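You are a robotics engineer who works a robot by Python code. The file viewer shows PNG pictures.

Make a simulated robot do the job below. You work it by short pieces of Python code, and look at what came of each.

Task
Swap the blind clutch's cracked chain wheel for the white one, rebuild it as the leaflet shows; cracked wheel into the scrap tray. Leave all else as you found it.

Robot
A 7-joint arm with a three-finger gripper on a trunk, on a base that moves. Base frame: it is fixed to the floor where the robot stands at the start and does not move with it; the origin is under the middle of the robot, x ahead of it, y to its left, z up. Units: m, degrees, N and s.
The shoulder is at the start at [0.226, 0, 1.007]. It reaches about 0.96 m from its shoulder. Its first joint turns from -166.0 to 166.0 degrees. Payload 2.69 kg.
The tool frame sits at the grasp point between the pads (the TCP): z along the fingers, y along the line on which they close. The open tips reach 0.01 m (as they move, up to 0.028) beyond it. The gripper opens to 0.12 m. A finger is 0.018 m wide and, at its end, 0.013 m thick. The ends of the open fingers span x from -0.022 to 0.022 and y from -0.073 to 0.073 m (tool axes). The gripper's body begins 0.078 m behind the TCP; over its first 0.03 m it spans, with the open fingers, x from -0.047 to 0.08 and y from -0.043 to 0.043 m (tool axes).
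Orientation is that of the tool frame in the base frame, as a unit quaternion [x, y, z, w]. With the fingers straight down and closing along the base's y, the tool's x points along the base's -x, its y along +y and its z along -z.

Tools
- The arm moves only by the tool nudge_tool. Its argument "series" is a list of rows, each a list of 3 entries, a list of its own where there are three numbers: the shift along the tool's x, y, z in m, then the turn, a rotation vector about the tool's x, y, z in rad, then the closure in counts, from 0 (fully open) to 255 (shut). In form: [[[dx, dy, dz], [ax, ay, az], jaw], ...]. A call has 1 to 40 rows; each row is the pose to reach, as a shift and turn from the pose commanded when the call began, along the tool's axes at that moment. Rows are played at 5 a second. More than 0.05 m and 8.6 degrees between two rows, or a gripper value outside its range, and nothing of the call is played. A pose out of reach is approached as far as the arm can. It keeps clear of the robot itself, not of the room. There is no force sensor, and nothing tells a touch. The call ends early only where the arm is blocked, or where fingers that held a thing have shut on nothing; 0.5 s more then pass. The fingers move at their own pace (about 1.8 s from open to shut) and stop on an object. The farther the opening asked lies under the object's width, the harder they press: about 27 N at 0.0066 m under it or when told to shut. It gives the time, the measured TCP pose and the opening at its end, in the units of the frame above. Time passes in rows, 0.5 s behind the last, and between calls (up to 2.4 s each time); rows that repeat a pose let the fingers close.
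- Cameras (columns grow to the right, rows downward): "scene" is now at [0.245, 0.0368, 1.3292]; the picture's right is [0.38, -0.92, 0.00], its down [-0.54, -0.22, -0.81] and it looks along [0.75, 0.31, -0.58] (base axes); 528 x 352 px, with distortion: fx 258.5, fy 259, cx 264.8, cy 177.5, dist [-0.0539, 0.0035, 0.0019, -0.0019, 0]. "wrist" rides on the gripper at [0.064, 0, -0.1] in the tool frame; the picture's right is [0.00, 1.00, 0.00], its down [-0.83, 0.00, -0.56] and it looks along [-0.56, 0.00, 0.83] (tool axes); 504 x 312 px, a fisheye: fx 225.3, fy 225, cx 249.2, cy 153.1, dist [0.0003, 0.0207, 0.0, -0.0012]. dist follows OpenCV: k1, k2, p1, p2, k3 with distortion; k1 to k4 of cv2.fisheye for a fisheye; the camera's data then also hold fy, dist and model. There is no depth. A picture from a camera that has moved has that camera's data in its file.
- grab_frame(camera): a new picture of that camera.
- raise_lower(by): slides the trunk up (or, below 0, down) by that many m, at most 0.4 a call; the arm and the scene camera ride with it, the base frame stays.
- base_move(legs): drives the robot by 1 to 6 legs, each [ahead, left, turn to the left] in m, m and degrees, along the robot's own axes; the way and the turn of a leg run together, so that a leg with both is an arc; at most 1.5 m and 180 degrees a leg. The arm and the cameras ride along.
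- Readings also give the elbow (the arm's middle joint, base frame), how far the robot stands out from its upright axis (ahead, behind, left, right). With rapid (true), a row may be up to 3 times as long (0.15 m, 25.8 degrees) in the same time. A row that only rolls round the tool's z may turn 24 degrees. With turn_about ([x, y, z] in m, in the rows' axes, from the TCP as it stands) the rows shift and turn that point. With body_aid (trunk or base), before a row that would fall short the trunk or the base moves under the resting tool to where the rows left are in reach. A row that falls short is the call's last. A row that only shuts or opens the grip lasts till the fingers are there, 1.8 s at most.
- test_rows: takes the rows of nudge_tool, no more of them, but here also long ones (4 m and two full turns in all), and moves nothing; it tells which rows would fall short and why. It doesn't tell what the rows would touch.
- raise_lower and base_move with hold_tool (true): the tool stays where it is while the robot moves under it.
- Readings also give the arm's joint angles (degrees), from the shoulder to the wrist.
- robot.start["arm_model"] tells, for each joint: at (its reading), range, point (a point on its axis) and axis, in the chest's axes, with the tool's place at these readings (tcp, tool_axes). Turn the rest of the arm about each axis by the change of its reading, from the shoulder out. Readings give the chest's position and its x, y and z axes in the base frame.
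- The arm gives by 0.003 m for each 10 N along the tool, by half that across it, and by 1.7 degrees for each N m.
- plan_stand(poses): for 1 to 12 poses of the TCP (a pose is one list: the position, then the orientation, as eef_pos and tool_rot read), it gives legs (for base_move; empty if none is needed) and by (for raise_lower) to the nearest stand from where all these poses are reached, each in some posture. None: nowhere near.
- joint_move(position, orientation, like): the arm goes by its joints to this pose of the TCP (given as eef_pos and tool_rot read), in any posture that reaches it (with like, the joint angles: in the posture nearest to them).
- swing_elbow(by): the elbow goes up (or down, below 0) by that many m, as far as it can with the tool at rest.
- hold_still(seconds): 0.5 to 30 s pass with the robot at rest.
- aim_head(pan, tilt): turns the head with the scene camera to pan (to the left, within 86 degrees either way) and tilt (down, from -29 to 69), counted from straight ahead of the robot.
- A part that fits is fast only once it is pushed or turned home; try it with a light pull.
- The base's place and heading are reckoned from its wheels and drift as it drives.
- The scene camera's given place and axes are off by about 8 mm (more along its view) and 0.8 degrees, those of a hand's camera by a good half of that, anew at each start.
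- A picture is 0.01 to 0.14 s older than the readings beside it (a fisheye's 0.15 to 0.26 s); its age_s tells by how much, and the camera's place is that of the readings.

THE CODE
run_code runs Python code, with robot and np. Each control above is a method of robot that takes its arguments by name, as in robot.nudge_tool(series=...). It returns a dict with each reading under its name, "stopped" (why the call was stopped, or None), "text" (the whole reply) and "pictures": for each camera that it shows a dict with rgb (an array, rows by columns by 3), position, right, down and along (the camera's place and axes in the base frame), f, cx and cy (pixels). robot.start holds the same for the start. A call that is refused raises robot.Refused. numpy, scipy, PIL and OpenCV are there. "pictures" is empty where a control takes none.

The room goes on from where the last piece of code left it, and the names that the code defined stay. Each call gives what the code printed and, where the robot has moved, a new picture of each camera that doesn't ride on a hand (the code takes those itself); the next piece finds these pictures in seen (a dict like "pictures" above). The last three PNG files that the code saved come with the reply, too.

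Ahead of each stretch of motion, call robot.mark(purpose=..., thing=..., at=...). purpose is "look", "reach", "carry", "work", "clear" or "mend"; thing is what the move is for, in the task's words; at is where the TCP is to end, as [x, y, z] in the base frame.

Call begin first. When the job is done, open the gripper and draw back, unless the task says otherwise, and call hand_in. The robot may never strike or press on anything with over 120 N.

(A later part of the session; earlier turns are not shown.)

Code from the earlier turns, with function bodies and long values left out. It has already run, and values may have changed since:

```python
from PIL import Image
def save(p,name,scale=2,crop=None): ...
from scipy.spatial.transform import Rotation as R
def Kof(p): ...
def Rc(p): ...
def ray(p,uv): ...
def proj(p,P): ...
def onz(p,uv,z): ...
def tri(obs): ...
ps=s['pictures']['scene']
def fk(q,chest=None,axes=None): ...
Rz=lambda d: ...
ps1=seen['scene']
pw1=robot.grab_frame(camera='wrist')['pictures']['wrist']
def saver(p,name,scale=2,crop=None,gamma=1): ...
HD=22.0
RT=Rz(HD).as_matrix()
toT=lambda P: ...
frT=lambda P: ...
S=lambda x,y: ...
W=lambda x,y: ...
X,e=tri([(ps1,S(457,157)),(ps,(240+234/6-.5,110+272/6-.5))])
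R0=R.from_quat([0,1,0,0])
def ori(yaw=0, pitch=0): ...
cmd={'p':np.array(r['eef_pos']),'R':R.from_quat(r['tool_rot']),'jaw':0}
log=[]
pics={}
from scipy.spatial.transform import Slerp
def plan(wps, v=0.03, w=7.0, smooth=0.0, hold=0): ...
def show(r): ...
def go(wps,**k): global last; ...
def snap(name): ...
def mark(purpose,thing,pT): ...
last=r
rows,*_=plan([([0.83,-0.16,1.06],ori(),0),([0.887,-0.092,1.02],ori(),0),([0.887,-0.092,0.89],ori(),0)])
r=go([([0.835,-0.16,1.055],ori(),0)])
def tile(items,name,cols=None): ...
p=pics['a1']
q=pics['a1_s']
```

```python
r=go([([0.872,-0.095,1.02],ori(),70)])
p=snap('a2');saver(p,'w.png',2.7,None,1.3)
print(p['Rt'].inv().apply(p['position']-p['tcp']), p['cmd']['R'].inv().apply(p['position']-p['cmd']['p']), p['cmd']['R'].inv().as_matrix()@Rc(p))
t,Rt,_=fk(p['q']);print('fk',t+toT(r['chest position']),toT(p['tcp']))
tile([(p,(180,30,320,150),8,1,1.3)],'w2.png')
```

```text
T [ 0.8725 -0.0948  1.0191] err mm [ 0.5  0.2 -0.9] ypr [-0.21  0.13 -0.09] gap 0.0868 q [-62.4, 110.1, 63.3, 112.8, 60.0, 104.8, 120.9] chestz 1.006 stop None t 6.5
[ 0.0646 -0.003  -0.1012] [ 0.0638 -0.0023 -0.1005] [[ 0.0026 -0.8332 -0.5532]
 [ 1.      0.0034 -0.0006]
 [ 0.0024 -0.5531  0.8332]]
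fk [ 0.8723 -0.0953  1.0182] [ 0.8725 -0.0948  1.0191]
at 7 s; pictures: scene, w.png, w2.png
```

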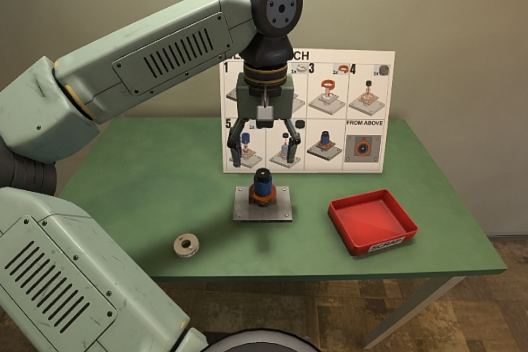

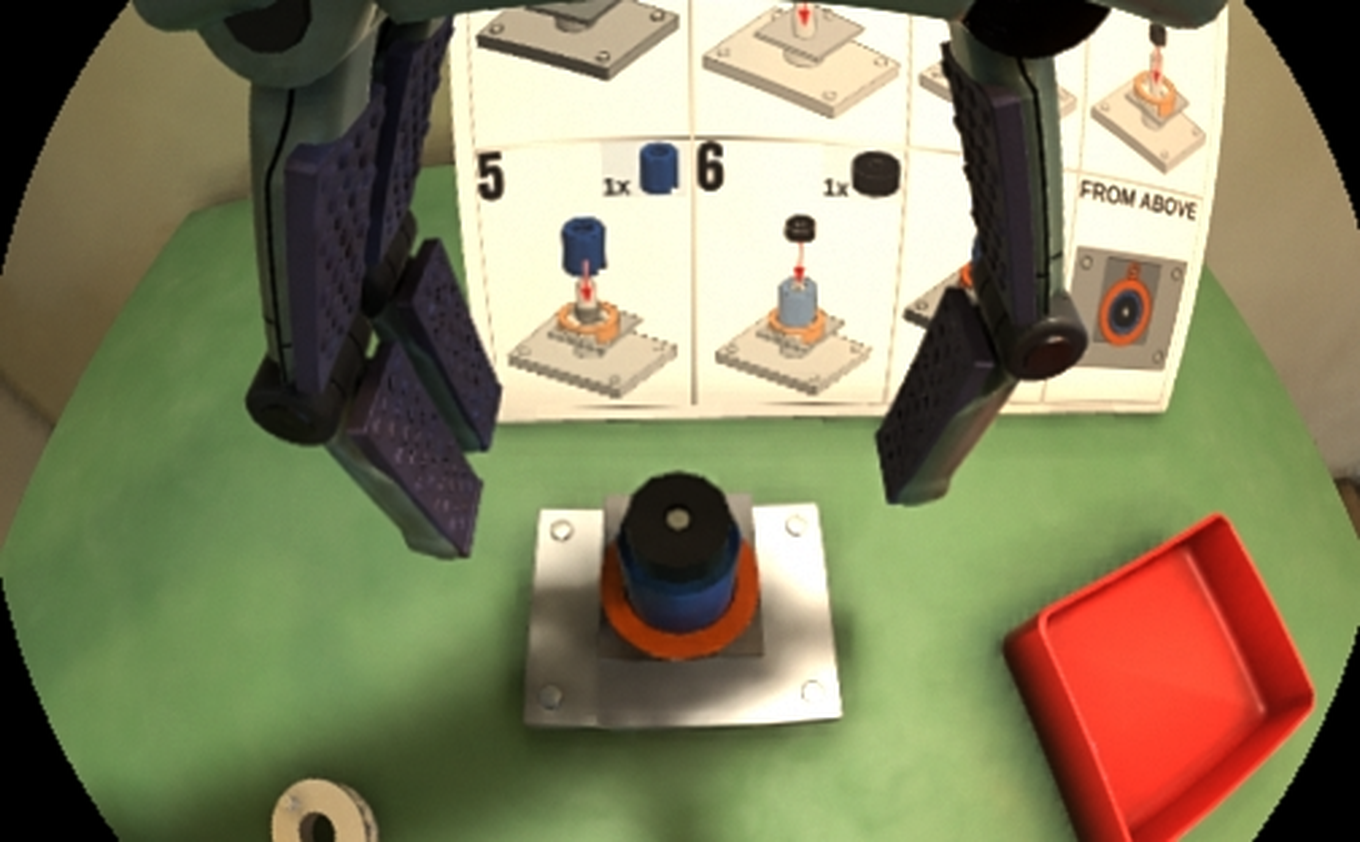

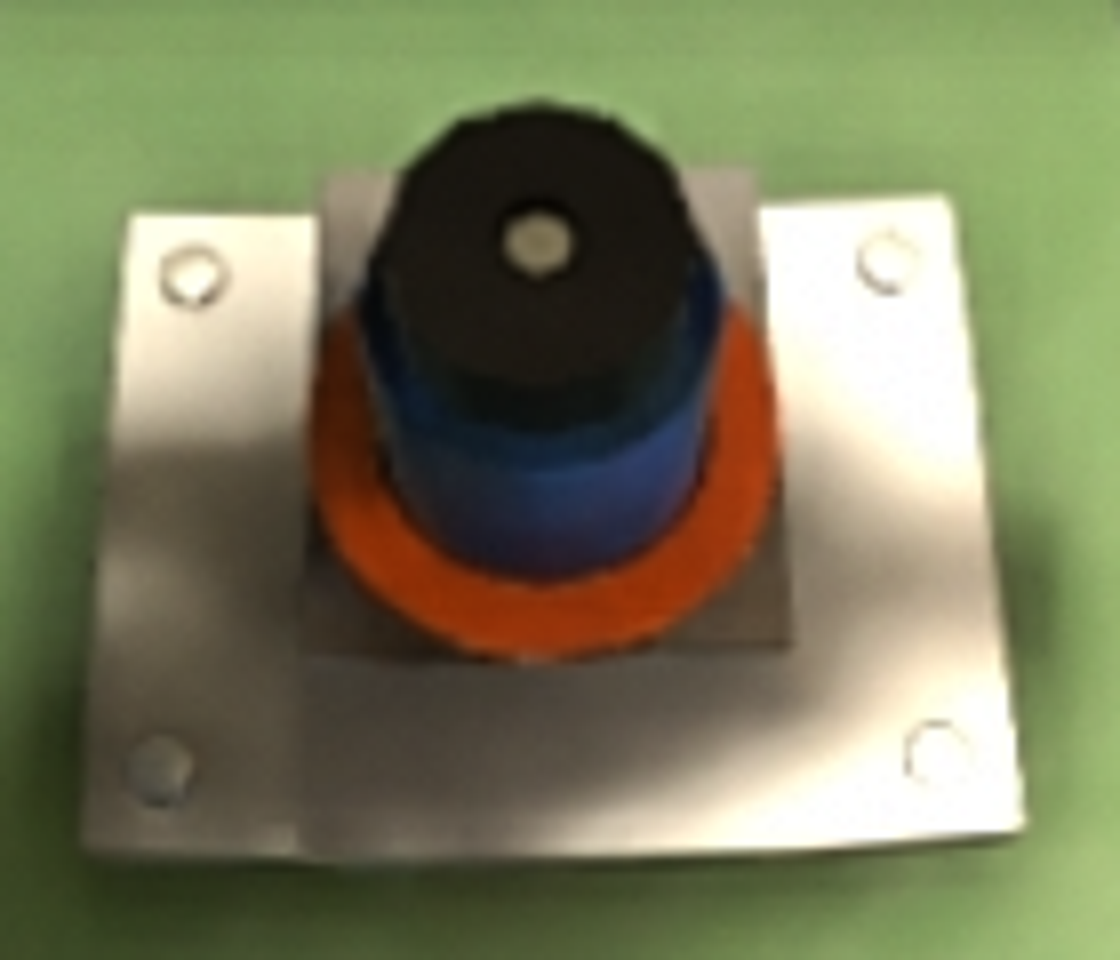

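```python
tile([(pics['a1'],(335,105,400,195),8,1,.6),(pics['a1'],(105,120,170,195),8,1,.6)],'w.png')
tile([(pics['a2'],(305,95,370,185),8,1,.6),(pics['a2'],(135,110,200,185),8,1,.6)],'w2.png')
tile([(pics['a0'],(295,105,375,180),8,1,1.5),(pics['a0'],(410,68,450,110),12,1,1.5)],'w3.png')
```

```text
at 7 s; pictures: w.png, w2.png, w3.png
```

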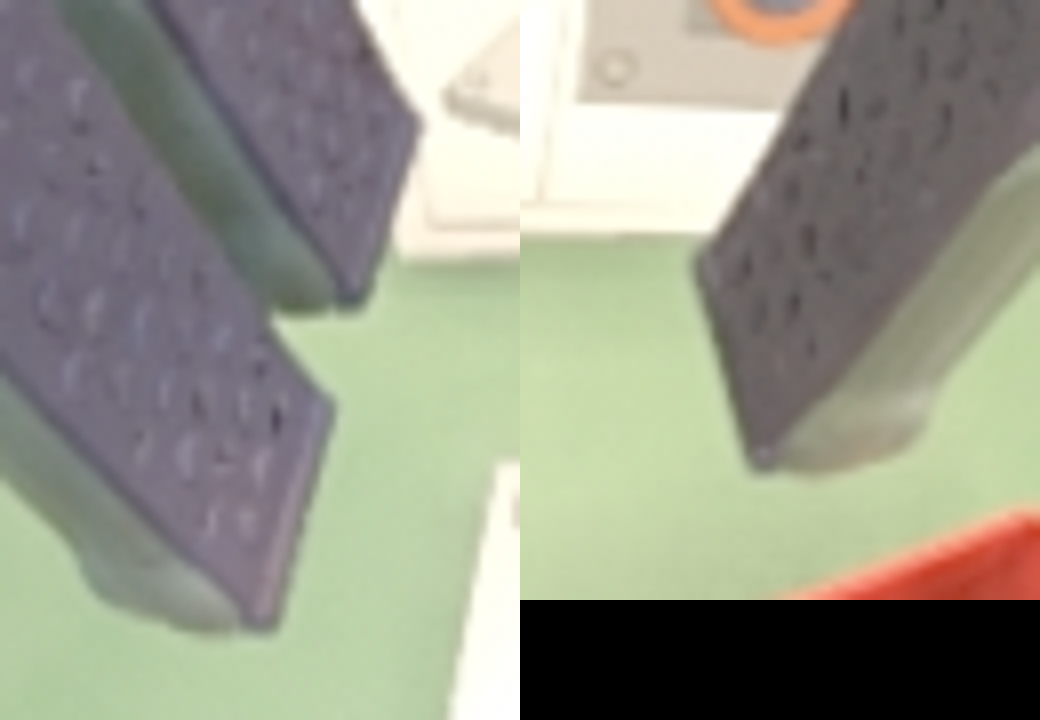

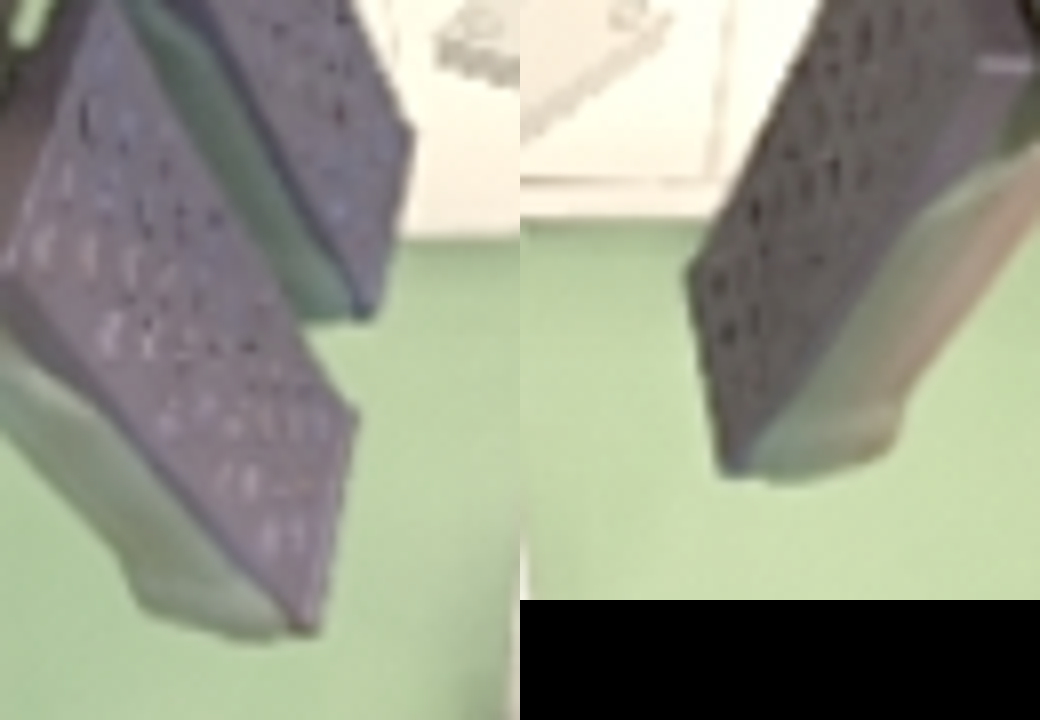

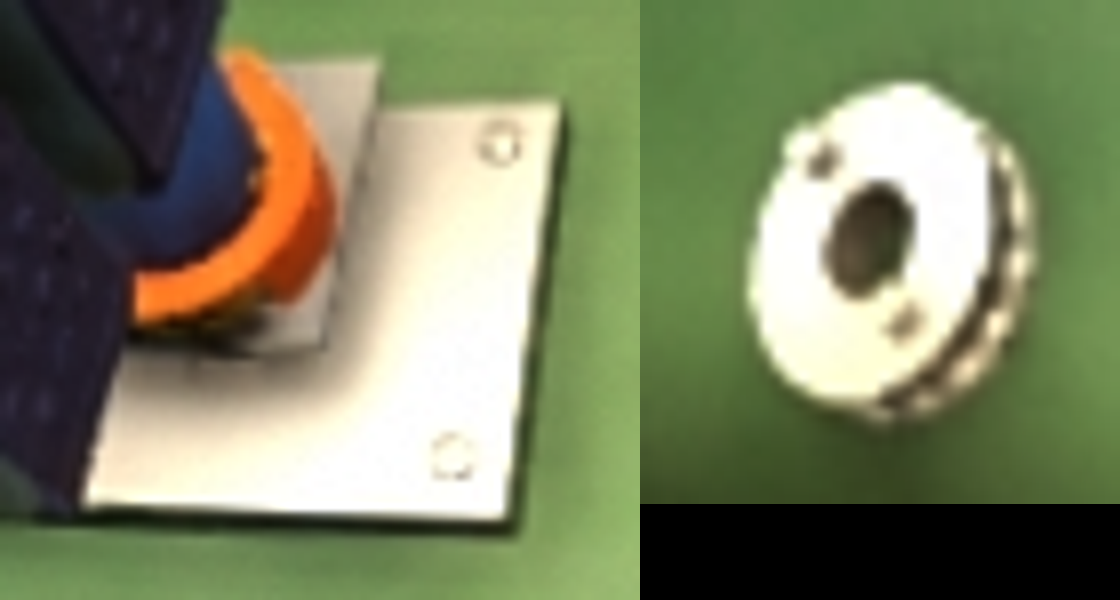

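```python
from scipy.optimize import least_squares
def U(crop,sc,x0=0): return lambda X,Y:(crop[2]-(X-x0)/sc-.5,crop[3]-Y/sc-.5)
obs={}
u=U((245,65,355,160),8)
obs['a1']=dict(top=u(302,154),sBR=u(747,228),sFL=u(118,622),sFR=u(746,641),cBL=u(137,185),cBR=u(809,177),cFL=u(55,686),cFR=u(818,707),uBR=u(612,136),uFL=u(214,516),uFR=u(597,522))
u=U((385,18,430,65),12,880);obs['a1']['wh']=u(1138,282)
u=U((180,30,320,150),8)
obs['a2']=dict(top=u(538,242),sBL=u(194,273),sBR=u(886,261),sFL=u(160,768),sFR=u(937,752),cBL=u(130,215),cBR=u(948,196),cFL=u(82,850),cFR=u(1025,826),uBL=u(325,172),uBR=u(757,168),uFL=u(299,655),uFR=u(794,645))
u=U((295,105,375,180),8)
obs['a0']=dict(sBR=u(498,142),sFR=u(451,457),cBR=u(560,101),cFR=u(504,519),uBR=u(380,60),uFR=u(323,346))
u=U((410,68,450,110),12,640);obs['a0']['wh']=u(869,240)
fing=[]
u=U((335,105,400,195),8);u2=U((105,120,170,195),8,520)
fing.append((0.1199,[(-.022,1,u(424,122)),(-.004,1,u(362,312)),(.004,1,u(337,402)),(.022,1,u(276,633)),(-.009,-1,u2(692,263)),(.009,-1,u2(752,474))]))
u=U((305,95,370,185),8);u2=U((135,110,200,185),8,520)
fing.append((0.0869,[(-.022,1,u(416,130)),(-.004,1,u(374,322)),(.004,1,u(359,412)),(.022,1,u(318,637)),(-.009,-1,u2(683,269)),(.009,-1,u2(722,479))]))
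Rn=R.from_matrix(np.array([[0,1,0],[-0.8326,0,-0.5539],[-0.5539,0,0.8326]]).T)
intr={k:pics['a1'][k] for k in('f','fy','cx','cy','dist','model')}
def mkcam(pos,Rm):
    M=Rm.as_matrix();d=dict(intr);d.update(position=np.array(pos),right=M[:,0],down=M[:,1],along=M[:,2]);return d
def toolT(p):
    # mean of the readings: TCP reading and the camera's given place
    Rt=Rz(-HD)*p['cmd']['R']
    a=toT(p['tcp']);b=toT(p['position'])-Rt.apply([0.0643,-0.0023,-0.1004])
    return (a+b)/2,Rt
def BA():
    names=list(obs);pn=sorted({k for o in obs.values() for k in o});nf=len(fing)
    X0=[]
    for k in pn:
        ob=[(pics[n],obs[n][k]) for n in names if k in obs[n]]
        X0.append(toT(tri(ob)[0]) if len(ob)>1 else toT(onz(ob[0][0],ob[0][1],0.86)))
    X0=np.array(X0)
    def un(x):
        c=x[:6];zf=x[6:6+nf];d=x[6+nf:6+nf+6*len(names)].reshape(-1,6);X=x[6+nf+6*len(names):].reshape(-1,3)
        return c,zf,d,X
    def res(x):
        c,zf,d,X=un(x);o=[]
        tc=np.array([0.064,0,-0.1])+c[:3];Rcm=R.from_rotvec(c[3:])*Rn
        o+=list(c[:3]/0.003)+list(c[3:]/0.007)+[(zf[0]-0.01)/0.0006]
        cam=mkcam(tc,Rcm)
        for (g,L),z in zip(fing,zf):
            for xx,sg,uv in L:o+=list((proj(cam,[xx,sg*g/2,z])-uv)/0.6)
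        for n,dd in zip(names,d):
            t,Rt=toolT(pics[n]);t=t+dd[:3];Rt=R.from_rotvec(dd[3:])*Rt
            o+=list(dd[:3]/0.0005)+list(dd[3:]/0.002)
            cam=mkcam(t+Rt.apply(tc),Rt*Rcm)
            for k,uv in obs[n].items():o+=list((proj(cam,X[pn.index(k)])-uv)/0.35)
        for pre in 'scu':
            z=[X[i,2] for i,k in enumerate(pn) if k[0]==pre and len(k)==3 and k[1] in 'BF']
            o+=list((np.array(z)-np.mean(z))/0.0002)
        return np.array(o)
    x0=np.r_[np.zeros(6),[0.015]*nf,np.zeros(6*len(names)),X0.ravel()]
    so=least_squares(res,x0,x_scale=1e-3,loss='soft_l1');c,zf,d,X=un(so.x)
    sd=np.sqrt(np.diag(np.linalg.pinv(so.jac.T@so.jac)))
    print('cost',so.cost,len(so.fun),'cam mm',c[:3]*1000,'deg',np.degrees(c[3:]),'sd',sd[:3]*1000,np.degrees(sd[3:6]),'tips',zf)
    for n,dd in zip(names,d):print(n,np.round(dd[:3]*1000,2),np.round(np.degrees(dd[3:]),2))
    for k,xx,ss in zip(pn,X,un(sd)[3]):print(k,xx,np.round(ss*1000,1))
    return np.array([0.064,0,-0.1])+c[:3],R.from_rotvec(c[3:])*Rn,dict(zip(pn,X)),dict(zip(names,d))
tc,Rcm,PT,DD=BA()
```

```text
cost 11.084575081029804 125 cam mm [ 0.4428 -0.2917 10.3972] deg [ 0.2138 -0.2841 -0.1271] sd [0.6036 0.7194 0.7559] [0.2549 0.3163 0.1642] tips [0.0099 0.0217]
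a1 [ 0.18 -0.19  0.18] [-0.03 -0.05 -0.01]
a2 [-0.38  0.22 -0.19] [ 0.04  0.05 -0.02]
a0 [ 0.14 -0.02  0.01] [-0.   -0.01 -0.01]
cBL [ 0.9293 -0.0276  0.8586] [1.7 1.3 2.1]
cBR [ 0.9333 -0.1563  0.8586] [1.7 1.1 2.1]
cFL [ 0.831  -0.0301  0.8586] [1.2 1.2 2.1]
cFR [ 0.8347 -0.1589  0.8586] [1.2 0.9 2.1]
sBL [ 0.919  -0.0394  0.8604] [1.6 1.2 2. ]
sBR [ 0.9214 -0.145   0.8604] [1.6 1.  2. ]
sFL [ 0.8431 -0.0407  0.8604] [1.2 1.1 2. ]
sFR [ 0.8457 -0.147   0.8604] [1.2 0.9 2. ]
top [ 0.882  -0.093   0.9514] [1.3 0.6 2.1]
uBL [ 0.9252 -0.0618  0.8826] [1.6 1.  2. ]
uBR [ 0.9264 -0.123   0.8826] [1.6 0.9 2. ]
uFL [ 0.8558 -0.0627  0.8826] [1.2 1.  2. ]
uFR [ 0.8575 -0.1249  0.8826] [1.2 0.8 2. ]
wh [0.7703 0.058  0.8606] [1.4 3.4 4.3]
at 7 s; pictures: none, as the robot has not moved
```

```python
def ff(x,free):
    cam=mkcam(np.array([0.064,0,-0.1])+x[:3],R.from_rotvec(x[3:6])*Rn);o=list(x[3:6]/0.007)+[x[7]/free[0],x[8]/free[1]]
    for (g,L),z in zip(fing,[0.01,x[6]]):
        for i,(xx,sg,uv) in enumerate(L):o+=list((proj(cam,[xx+x[8]*(-1)**(i+1),sg*(g/2+x[7]),z])-uv)/0.4)
    return np.array(o)
for fr in [(1e-6,1e-6),(0.01,0.01)]:
    so=least_squares(ff,np.r_[np.zeros(6),0.02,0,0],args=(fr,),x_scale=1e-3);print(so.x*1000,so.cost,np.round(so.fun*0.4,1),1000*np.sqrt(np.diag(np.linalg.inv(so.jac.T@so.jac))))
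tile([(pics['a2_s'],(220,110,310,230),8,0,.8),(pics['a1_s'],(245,110,365,175),6,0,.8)],'s.png')
```

```text
[ 0.4463 -0.908  10.5427  0.5382 -5.0714 -5.1372 21.8366  0.     -0.    ] 4.375666642801485 [ 0.  -0.3 -0.3  0.  -0.  -0.2  0.3 -0.3  0.3  0.  -0.2  0.2 -0.5  0.1
  0.3  0.2 -0.  -0.1  0.  -0.3  0.4  0.2 -0.   0.2 -0.5 -0.1 -0.   0.
 -0. ] [0.5588 0.826  0.3658 4.9629 5.2663 3.0131 0.2374 0.001  0.001 ]
[ 0.6632 -0.7377  9.059   1.4979  0.2326 -4.5175 22.2057  0.6753  0.0477] 2.4423581570945645 [ 0.1  0.  -0.3  0.   0.  -0.   0.2 -0.3  0.2 -0.1 -0.1 -0.  -0.2  0.1
  0.2  0.3  0.1  0.1 -0.2 -0.1  0.1  0.3  0.   0.2 -0.2 -0.3 -0.1 -0.1
 -0. ] [0.6166 0.8461 0.8567 5.0203 5.945  3.0403 0.3105 0.3611 0.095 ]
at 7 s; pictures: s.png
```

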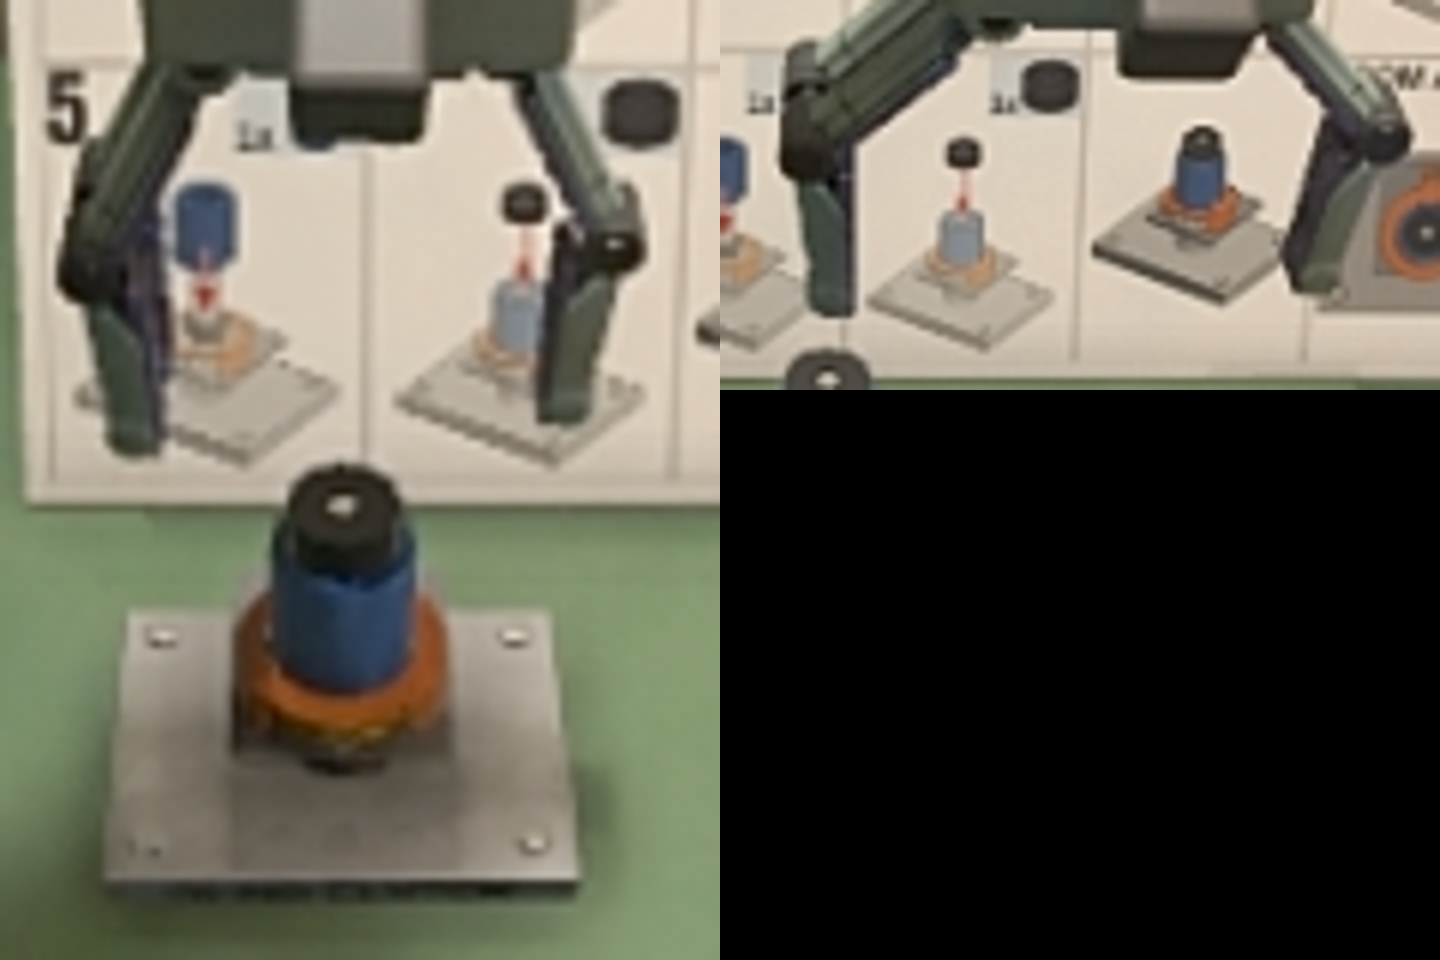

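```python
from PIL import ImageDraw
def C(n):
    p=pics[n];t,Rt=toolT(p)
    if n in DD: t=t+DD[n][:3];Rt=R.from_rotvec(DD[n][3:])*Rt
    c=mkcam(t+Rt.apply(tc),Rt*Rcm);c['rgb']=p['rgb'];c['t']=t;c['Rt']=Rt;return c
def circ(c,r,z=None,n=72,a0=0,a1=360):
    a=np.radians(np.linspace(a0,a1,n));return np.c_[c[0]+r*np.cos(a),c[1]+r*np.sin(a),np.full(n,c[2] if z is None else z)]
def ov(cam,crop,sc,curves=(),g=1.0,rot=True):
    a=255*(np.asarray(cam['rgb']).astype(float)/255)**g
    im=Image.fromarray(a.astype(np.uint8)).crop(crop);im=im.resize((int(im.width*sc),int(im.height*sc)),Image.BICUBIC)
    d=ImageDraw.Draw(im);cols=['cyan','yellow','magenta','lime','red','white']
    for i,P in enumerate(curves):
        uv=np.atleast_2d(proj(cam,P));xy=(uv+.5-crop[:2])*sc
        for x,y in xy:d.ellipse([x-1,y-1,x+1,y+1],fill=cols[i%6])
    return im.rotate(180) if rot else im
def row(ims,name):
    o=Image.new('RGB',(sum(i.width for i in ims),max(i.height for i in ims)));x=0
    for i in ims:o.paste(i,(x,0));x+=i.width
    o.save(name)
def fitc(obsl,x0,fix=()):
    # horizontal circle (u,v,z,r) from image points in several cameras
    x0=np.array(x0,float)
    def f(x):
        o=[]
        for cam,uv in obsl:
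            P=np.atleast_2d(onz(cam,uv,x[2]));o+=list((np.hypot(P[:,0]-x[0],P[:,1]-x[1])-x[3])*1000)
        return np.r_[o,[(x[i]-x0[i])*1e5 for i in fix]]
    so=least_squares(f,x0,x_scale=1e-3,loss='soft_l1',f_scale=0.3);return so.x,np.round(np.std(so.fun),2)
u1=U((245,65,355,160),8);u2=U((180,30,320,150),8);u0=U((295,105,375,180),8)
print('guard',fitc([(C('a1'),[u1(*a) for a in[(209,350),(232,440),(300,499),(380,515),(470,497),(540,440),(577,345),(555,245),(500,190)]]),(C('a2'),[u2(*a) for a in[(308,440),(335,550),(420,630),(540,662),(680,618),(755,535),(780,430),(760,345),(330,350)]]),(C('a0'),[u0(*a) for a in[(140,325),(220,300),(285,235),(313,155),(290,85)]])],[.882,-.093,.9,.03]))
print('cap',fitc([(C('a1'),[u1(*a) for a in[(190,160),(225,90),(310,50),(385,75),(415,145),(380,220),(290,260),(215,232)]]),(C('a2'),[u2(*a) for a in[(383,250),(410,165),(540,99),(665,165),(692,245),(640,350),(540,385),(430,345)]])],[.882,-.093,.95,.015]))
print('drum',fitc([(C('a1'),[u1(*a) for a in[(202,250),(240,305),(315,333),(400,305),(445,240),(455,180),(425,115)]]),(C('a2'),[u2(*a) for a in[(358,320),(395,405),(470,460),(540,470),(620,455),(695,390),(722,300)]])],[.882,-.093,.935,.02]))
ax=PT['top'][:2]
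cv=[circ(ax,.016,.9535),circ(ax,.016,.938),circ(ax,.021,.938),circ(ax,.031,.899)]
row([ov(C('a1'),(270,85,340,160),9,cv,.7),ov(C('a2'),(210,60,290,145),9,cv,.6)],'w.png')
```

```text
guard (array([ 0.8812, -0.0933,  0.8989,  0.0292]), np.float64(0.75))
cap (array([ 0.8823, -0.0929,  0.9518,  0.0151]), np.float64(0.28))
drum (array([ 0.8816, -0.0931,  0.9385,  0.0185]), np.float64(0.38))
at 7 s; pictures: w.png
```

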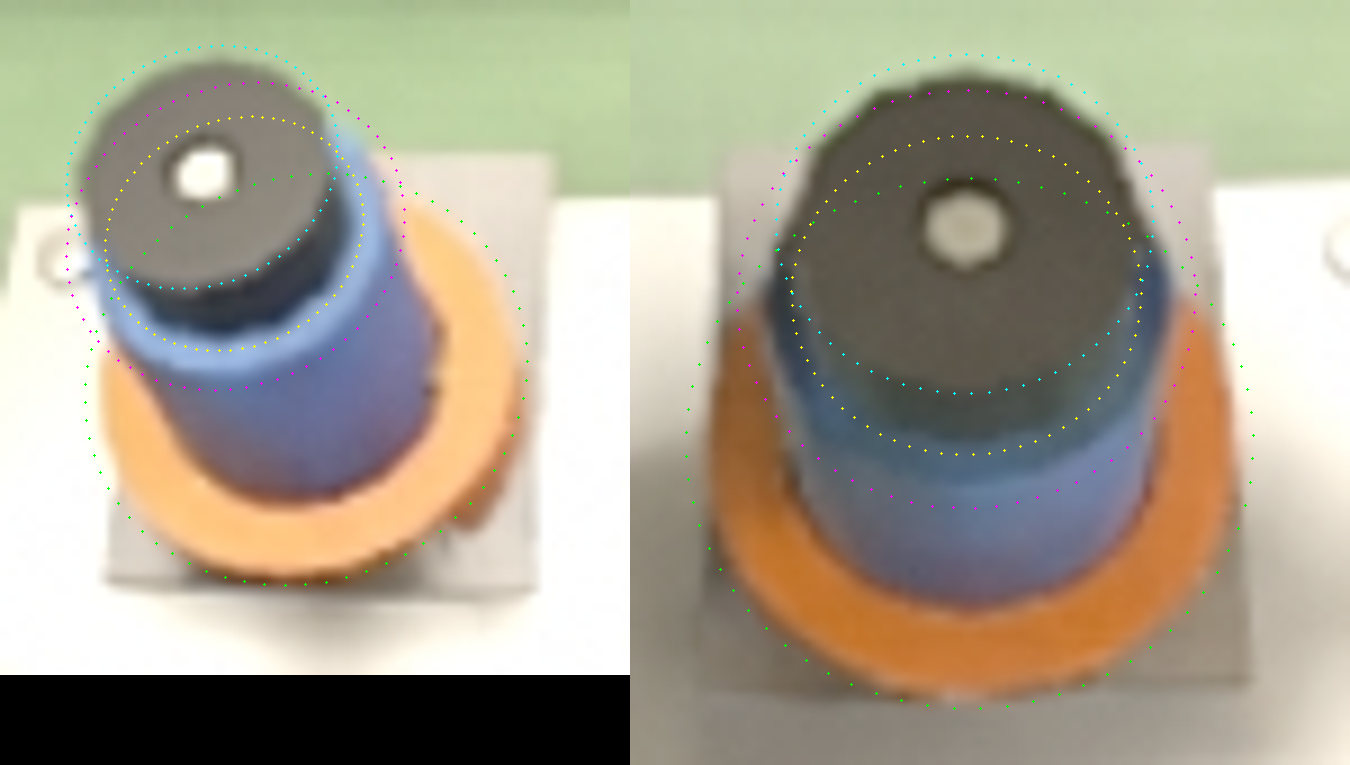

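```python
def below(cam,uv,P):
    zs=np.linspace(P[2]-0.06,P[2]+0.06,1201);e=np.linalg.norm(proj(cam,np.c_[np.full(1201,P[0]),np.full(1201,P[1]),zs])-uv,axis=1);return zs[e.argmin()],e.min()
print(below(C('a0'),u0(519,536),PT['cFR']),below(C('a0'),u0(570,124),PT['cBR']))
J=lambda g:int(round(255*(1-g/0.12)))
def tip(g): return 0.028-0.061+np.sqrt(0.061**2-(g/2-0.0168)**2)
mark('reach','black cap of the blind clutch',[0.882,-0.093,0.970])
r=go([([0.882,-0.093,0.995],ori(),J(.056),0.012),([0.882,-0.093,0.970],ori(),J(.048),0.008)],hold=1)
p=snap('a3');saver(p,'w.png',2.7,None,.8)
tile([(p,(170,35,330,175),7,1,.7)],'w2.png')
```

```text
(np.float64(0.8480153793754562), np.float64(0.26085370132985886)) (np.float64(0.8501085186711237), np.float64(0.5414242706307485))
T [ 0.8819 -0.0926  0.9701] err mm [-0.1  0.4  0.1] ypr [-0.21  0.13 -0.09] gap 0.0475 q [-62.2, 106.3, 68.3, 116.1, 65.2, 101.3, 120.7] chestz 1.006 stop None t 8.4
at 8 s; pictures: scene, w.png, w2.png
```

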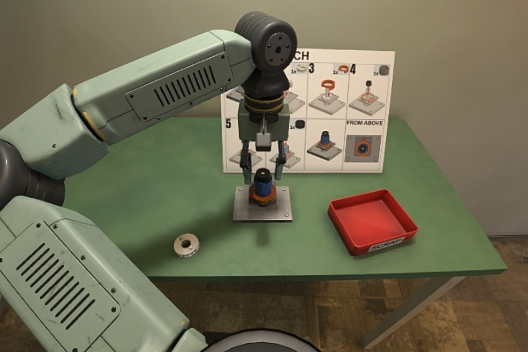

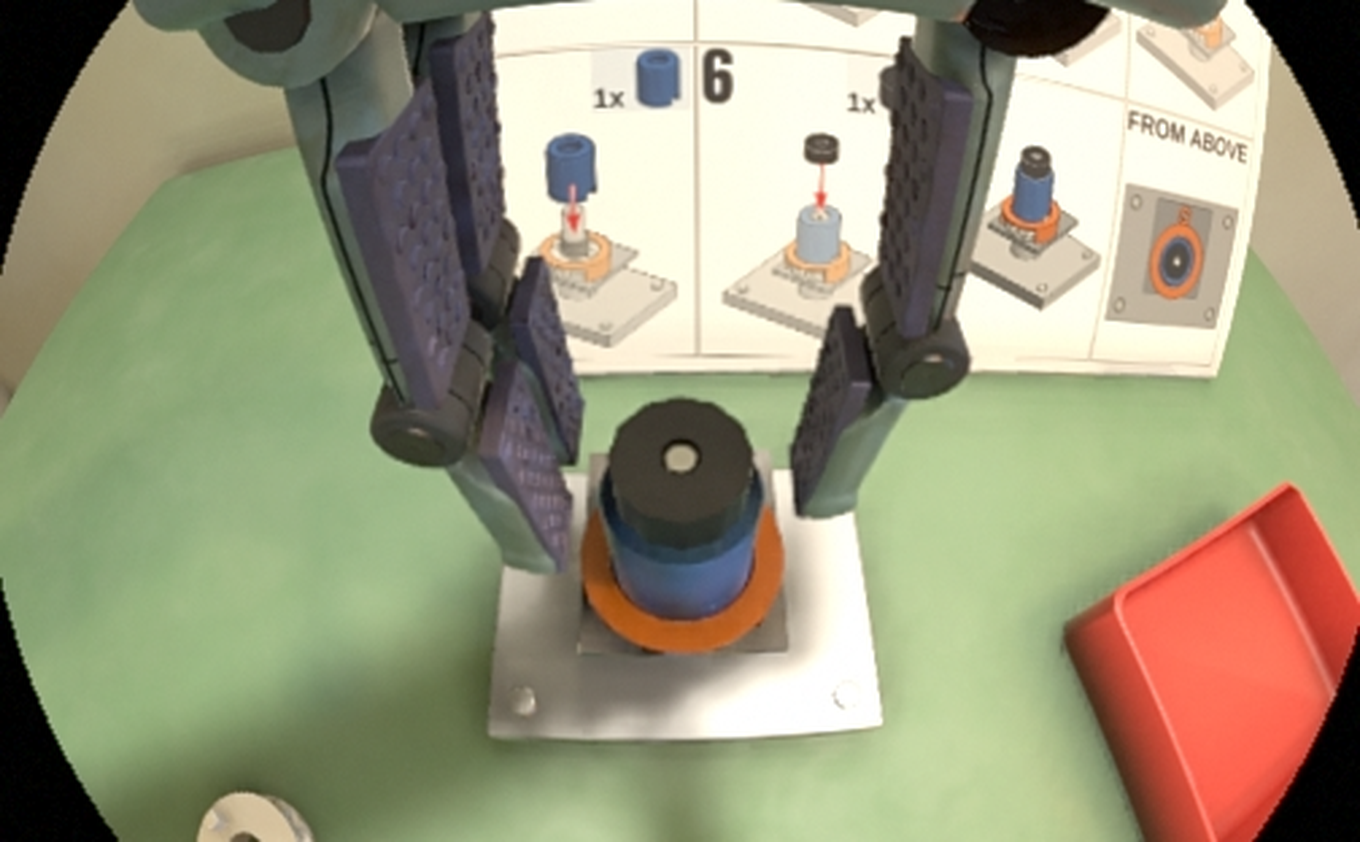

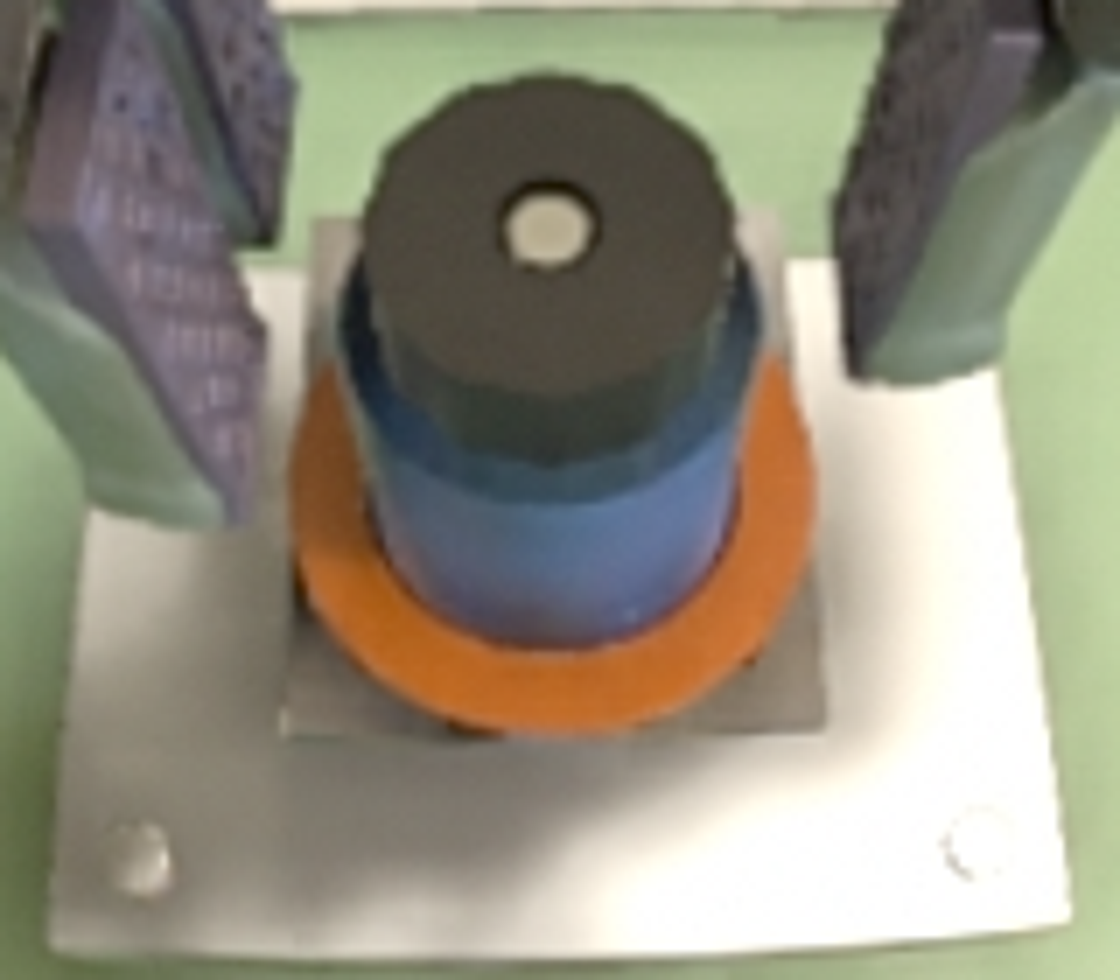

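```python
u3=U((170,35,330,175),7)
obs['a3']=dict(top=u3(548,230),sFL=u3(139,858),sFR=u3(978,843),cFL=u3(47,947),cFR=u3(1072,919),uBL=u3(314,216),uBR=u3(780,211),uFL=u3(278,736),uFR=u3(829,724))
fing.append((0.0478,[(-.022,1,u3(298,86)),(-.004,1,u3(276,246)),(.004,1,u3(267,330)),(.022,1,u3(243,526)),(-.009,-1,u3(831,204)),(.009,-1,u3(850,381))]))
tc,Rcm,PT,DD=BA()
capo=[(C('a1'),[u1(*a) for a in[(190,160),(225,90),(310,50),(385,75),(415,145),(380,220),(290,260),(215,232)]]),(C('a2'),[u2(*a) for a in[(383,250),(410,165),(540,99),(665,165),(692,245),(640,350),(540,385),(430,345)]]),(C('a3'),[u3(*a) for a in[(362,235),(386,152),(455,92),(545,68),(637,88),(707,148),(736,230),(645,375),(552,400),(455,378)]])]
print('cap',fitc(capo,[.882,-.093,.95,.015]))
print('capbot',fitc([(C('a3'),[u3(*a) for a in[(408,398),(470,452),(555,466),(635,447),(695,392)]])],[.882,-.093,.94,.015],fix=(0,1,3)))
print('drum',fitc([(C('a1'),[u1(*a) for a in[(202,250),(240,305),(315,333),(400,305),(445,240),(455,180),(425,115)]]),(C('a2'),[u2(*a) for a in[(358,320),(395,405),(470,460),(540,470),(620,455),(695,390),(722,300)]]),(C('a3'),[u3(*a) for a in[(336,320),(375,430),(460,490),(555,507),(650,487),(725,420),(764,320)]])],[.882,-.093,.935,.02]))
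print(C('a3')['t'])
```

```text
cost 19.167299761311746 161 cam mm [ 0.5158 -0.5158 10.5404] deg [ 0.1497 -0.3677 -0.1793] sd [0.502  0.5946 0.7305] [0.2135 0.2601 0.1436] tips [0.0099 0.0217 0.0272]
a1 [ 0.19 -0.08  0.12] [-0.02 -0.06 -0.01]
a2 [-0.29  0.64 -0.17] [ 0.06  0.03 -0.01]
a0 [ 0.08 -0.1  -0.06] [-0.03  0.01 -0.01]
a3 [-0.01 -0.24  0.11] [-0.01  0.02 -0.01]
cBL [ 0.9301 -0.0267  0.8579] [1.3 1.1 1.7]
cBR [ 0.9342 -0.1558  0.8579] [1.3 0.9 1.7]
cFL [ 0.8313 -0.0293  0.8579] [0.8 0.9 1.7]
cFR [ 0.8353 -0.1586  0.8579] [0.8 0.7 1.7]
sBL [ 0.9198 -0.0385  0.8595] [1.2 1.  1.7]
sBR [ 0.9223 -0.1445  0.8595] [1.2 0.8 1.7]
sFL [ 0.8437 -0.0402  0.8595] [0.8 0.9 1.7]
sFR [ 0.8463 -0.1466  0.8595] [0.8 0.7 1.6]
top [ 0.8826 -0.0925  0.9507] [1.  0.5 1.8]
uBL [ 0.926  -0.0608  0.8819] [1.2 0.8 1.6]
uBR [ 0.9271 -0.1226  0.8819] [1.2 0.7 1.6]
uFL [ 0.8563 -0.0618  0.8819] [0.8 0.7 1.6]
uFR [ 0.858  -0.1244  0.8818] [0.8 0.6 1.6]
wh [0.7704 0.0588 0.8599] [1.1 3.3 4.1]
cap (array([ 0.8827, -0.0925,  0.9514,  0.0152]), np.float64(0.26))
capbot (array([ 0.882 , -0.093 ,  0.9388,  0.015 ]), np.float64(0.25))
drum (array([ 0.8821, -0.0926,  0.9381,  0.0186]), np.float64(0.33))
[ 0.8817 -0.093   0.9697]
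at 8 s; pictures: none, as the robot has not moved
```

```python
AX=np.array([0.8825,-0.0926])
A=lambda z,d=(0,0):[AX[0]+d[0],AX[1]+d[1],z]
mark('reach','black cap',A(0.969))
r=go([(A(0.969),None,J(.022))],hold=2)
p=snap('cap_g')
mark('work','black cap',A(0.977))
r=go([(A(0.977),None,None,0.002)])
p=snap('cap_p')
tile([(pics['cap_g'],(190,45,305,175),6,1,.7),(p,(190,45,305,175),6,1,.7)],'w2.png')
```

```text
T [ 0.8828 -0.094   0.969 ] err mm [ 0.3 -1.4  0. ] ypr [-0.21  0.13 -0.09] gap 0.029 q [-62.2, 106.2, 68.5, 116.0, 65.4, 101.2, 120.7] chestz 1.006 stop None t 9.1
T [ 0.8828 -0.094   0.9691] err mm [ 0.3 -1.4 -7.9] ypr [-0.21  0.13 -0.09] gap 0.029 q [-62.2, 106.2, 68.3, 116.0, 65.2, 101.3, 120.8] chestz 1.0065 stop None t 10.4
at 10 s; pictures: scene, w2.png
```

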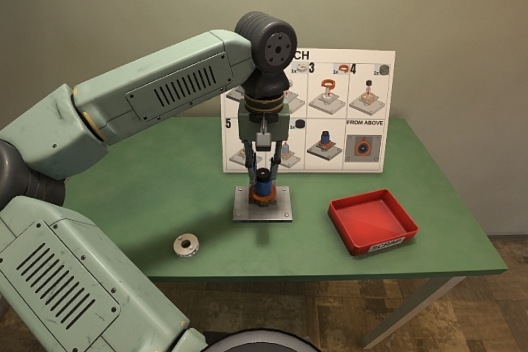

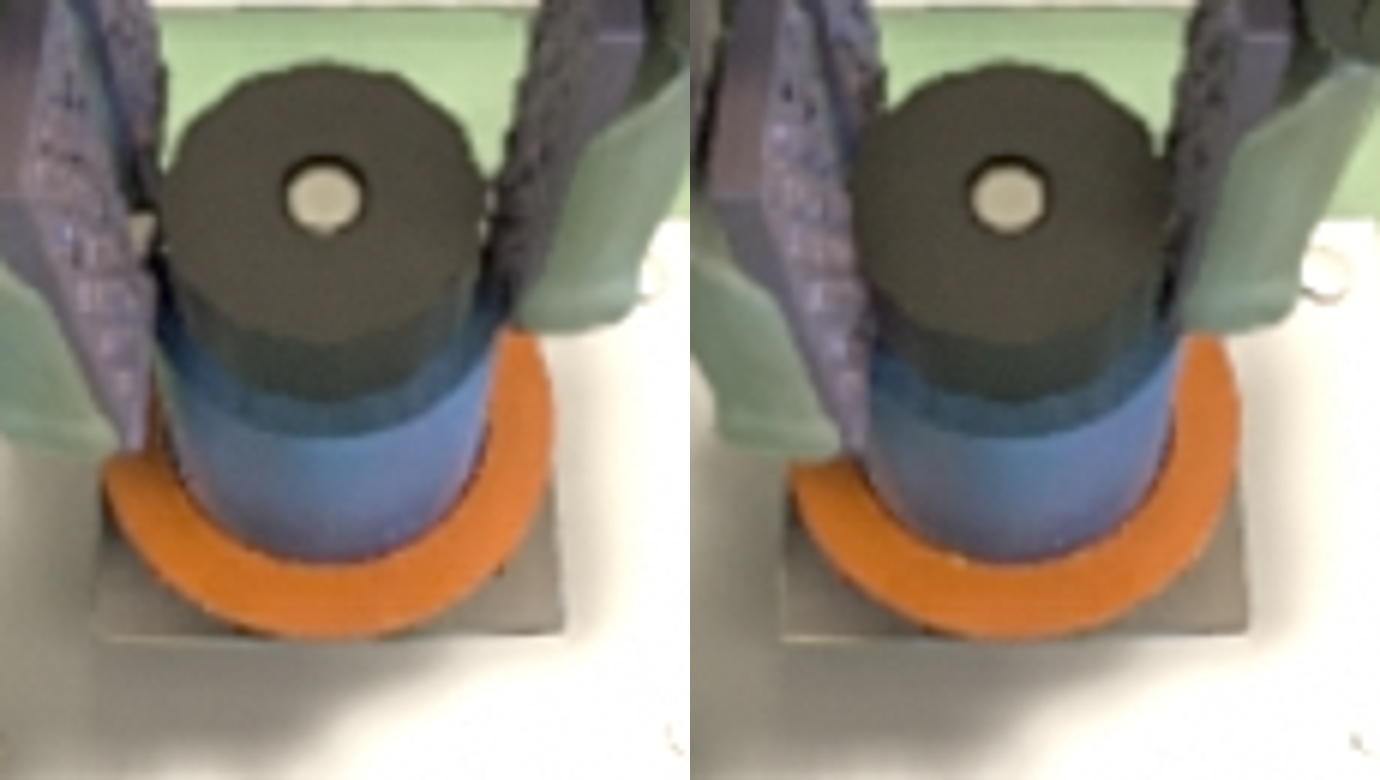

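```python
def avg(cam='wrist',n=8):
    ps_=[robot.grab_frame(camera=cam)['pictures'][cam] for _ in range(n)]
    p=dict(ps_[-1]);p['rgb']=np.mean([q['rgb'].astype(float) for q in ps_],0);print('frame diff',np.abs(ps_[0]['rgb'].astype(float)-ps_[1]['rgb']).mean());return p
pa=avg();sa=avg('scene')
tile([(pa,(165,190,245,300),8,1,1.3),(pics['a2'],(160,190,240,270),8,1,1.0)],'w.png')
tile([(ps1,(222,65,268,115),12,0,1),(pics['a1_s'],(222,65,268,115),12,0,1)],'s.png')
print(last['text'])
```

```text
frame diff 2.2507906830823496
frame diff 0.8002396120293848
clock: 10.4
eef_pos: [0.8537, 0.2435, 0.9691]
tool_rot: [-0.189, 0.982, -0.001, -0.001]
finger_gap: 0.029
joint angles: [-62.2, 106.2, 68.3, 116.0, 65.2, 101.3, 120.8]
elbow: [0.5581, 0.4301, 1.118]
joints allow a turn about the tool's z of: [50.0, -90.0]
trunk travel left (down, up): [-0.584, 0.029]
robot x, y, heading: [0.2804, 0.0109, 22.4]
stands out: [0.671, 0.306, 0.355, 0.306]
chest position: [0.3968, 0.0571, 1.0065]
chest axes: [[0.9271, 0.3748, -0.0014], [-0.3748, 0.9271, 0.0002], [0.0013, 0.0003, 1.0]]
head pan, tilt: [0.1, 45.1]
at 10 s; pictures: w.png, s.png
```

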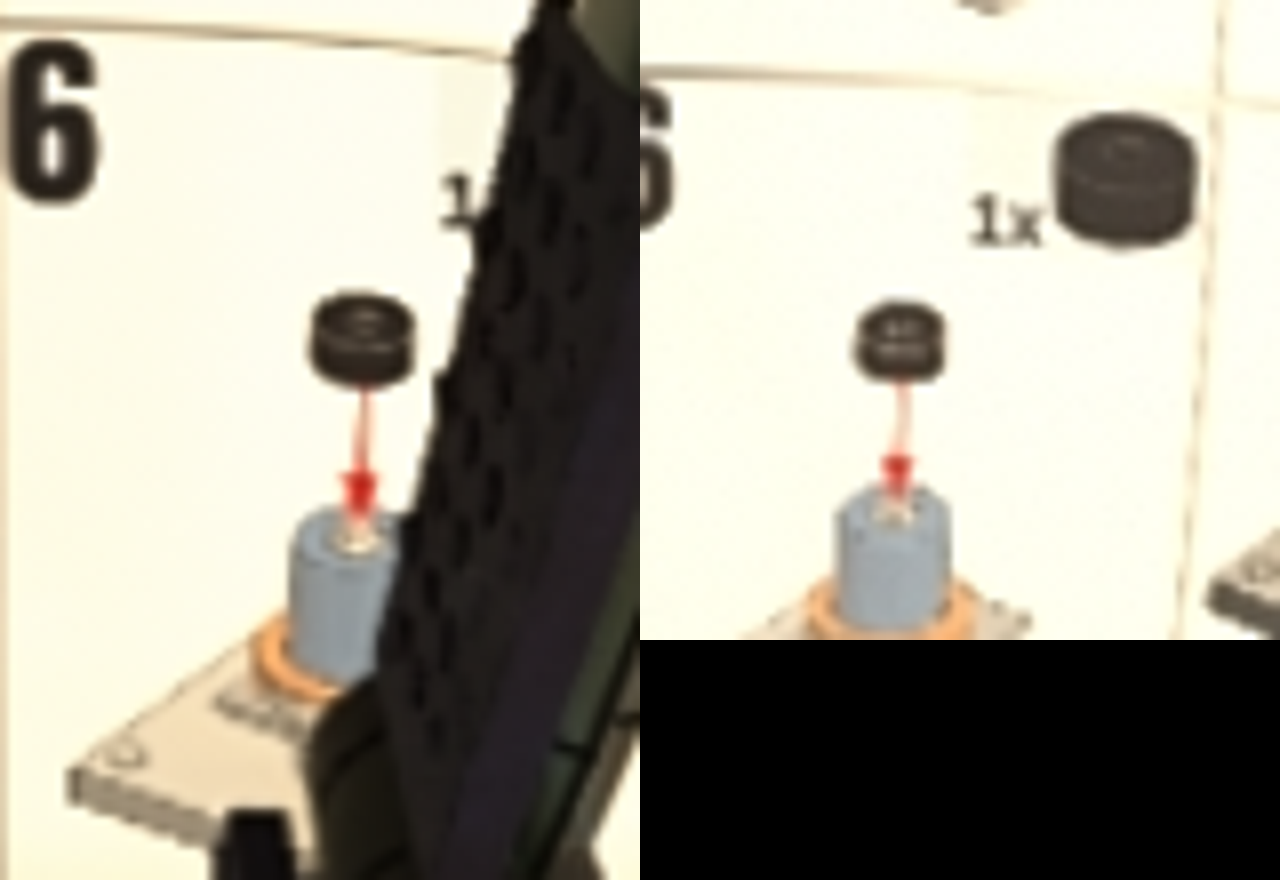

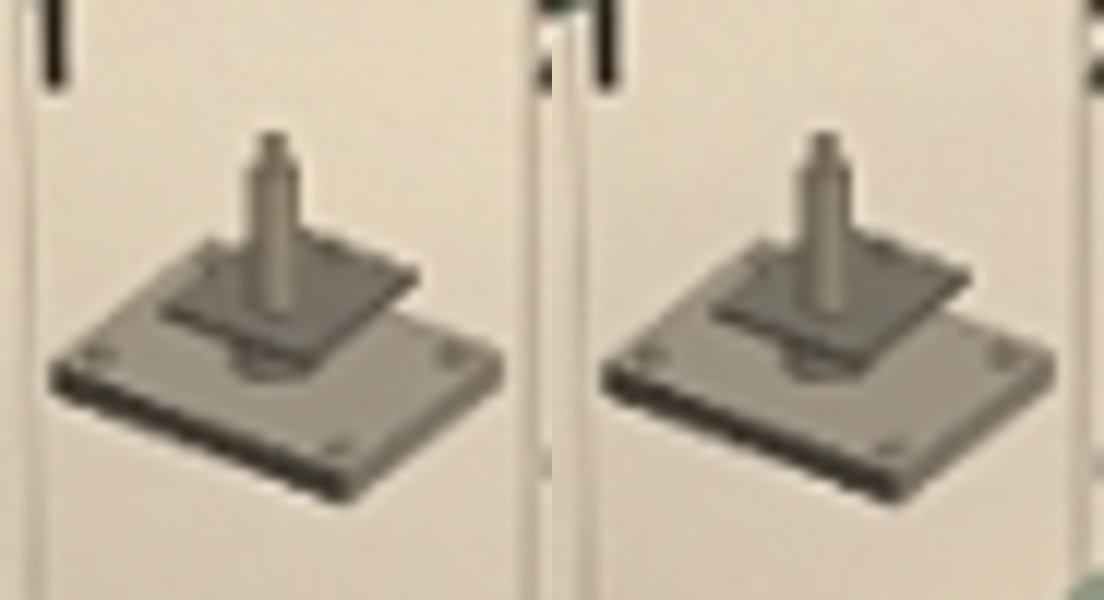

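```python
mark('work','black cap',A(0.984))
r=go([(A(0.984),None,None,0.002)])
p=snap('cap_p2');print(r['chest axes'])
tile([(pics['cap_p'],(190,45,305,175),6,1,.7),(p,(190,45,305,175),6,1,.7)],'w2.png')
```

```text
T [ 0.8824 -0.0942  0.9748] err mm [-0.1 -1.6 -9.2] ypr [-0.33  0.63 -0.23] gap 0.0283 q [-62.1, 106.6, 67.8, 115.3, 64.4, 102.0, 120.9] chestz 1.0068 stop None t 11.9
[[0.9271, 0.3748, -0.0011], [-0.3748, 0.9271, 0.0002], [0.0011, 0.0002, 1.0]]
at 12 s; pictures: scene, w2.png
```

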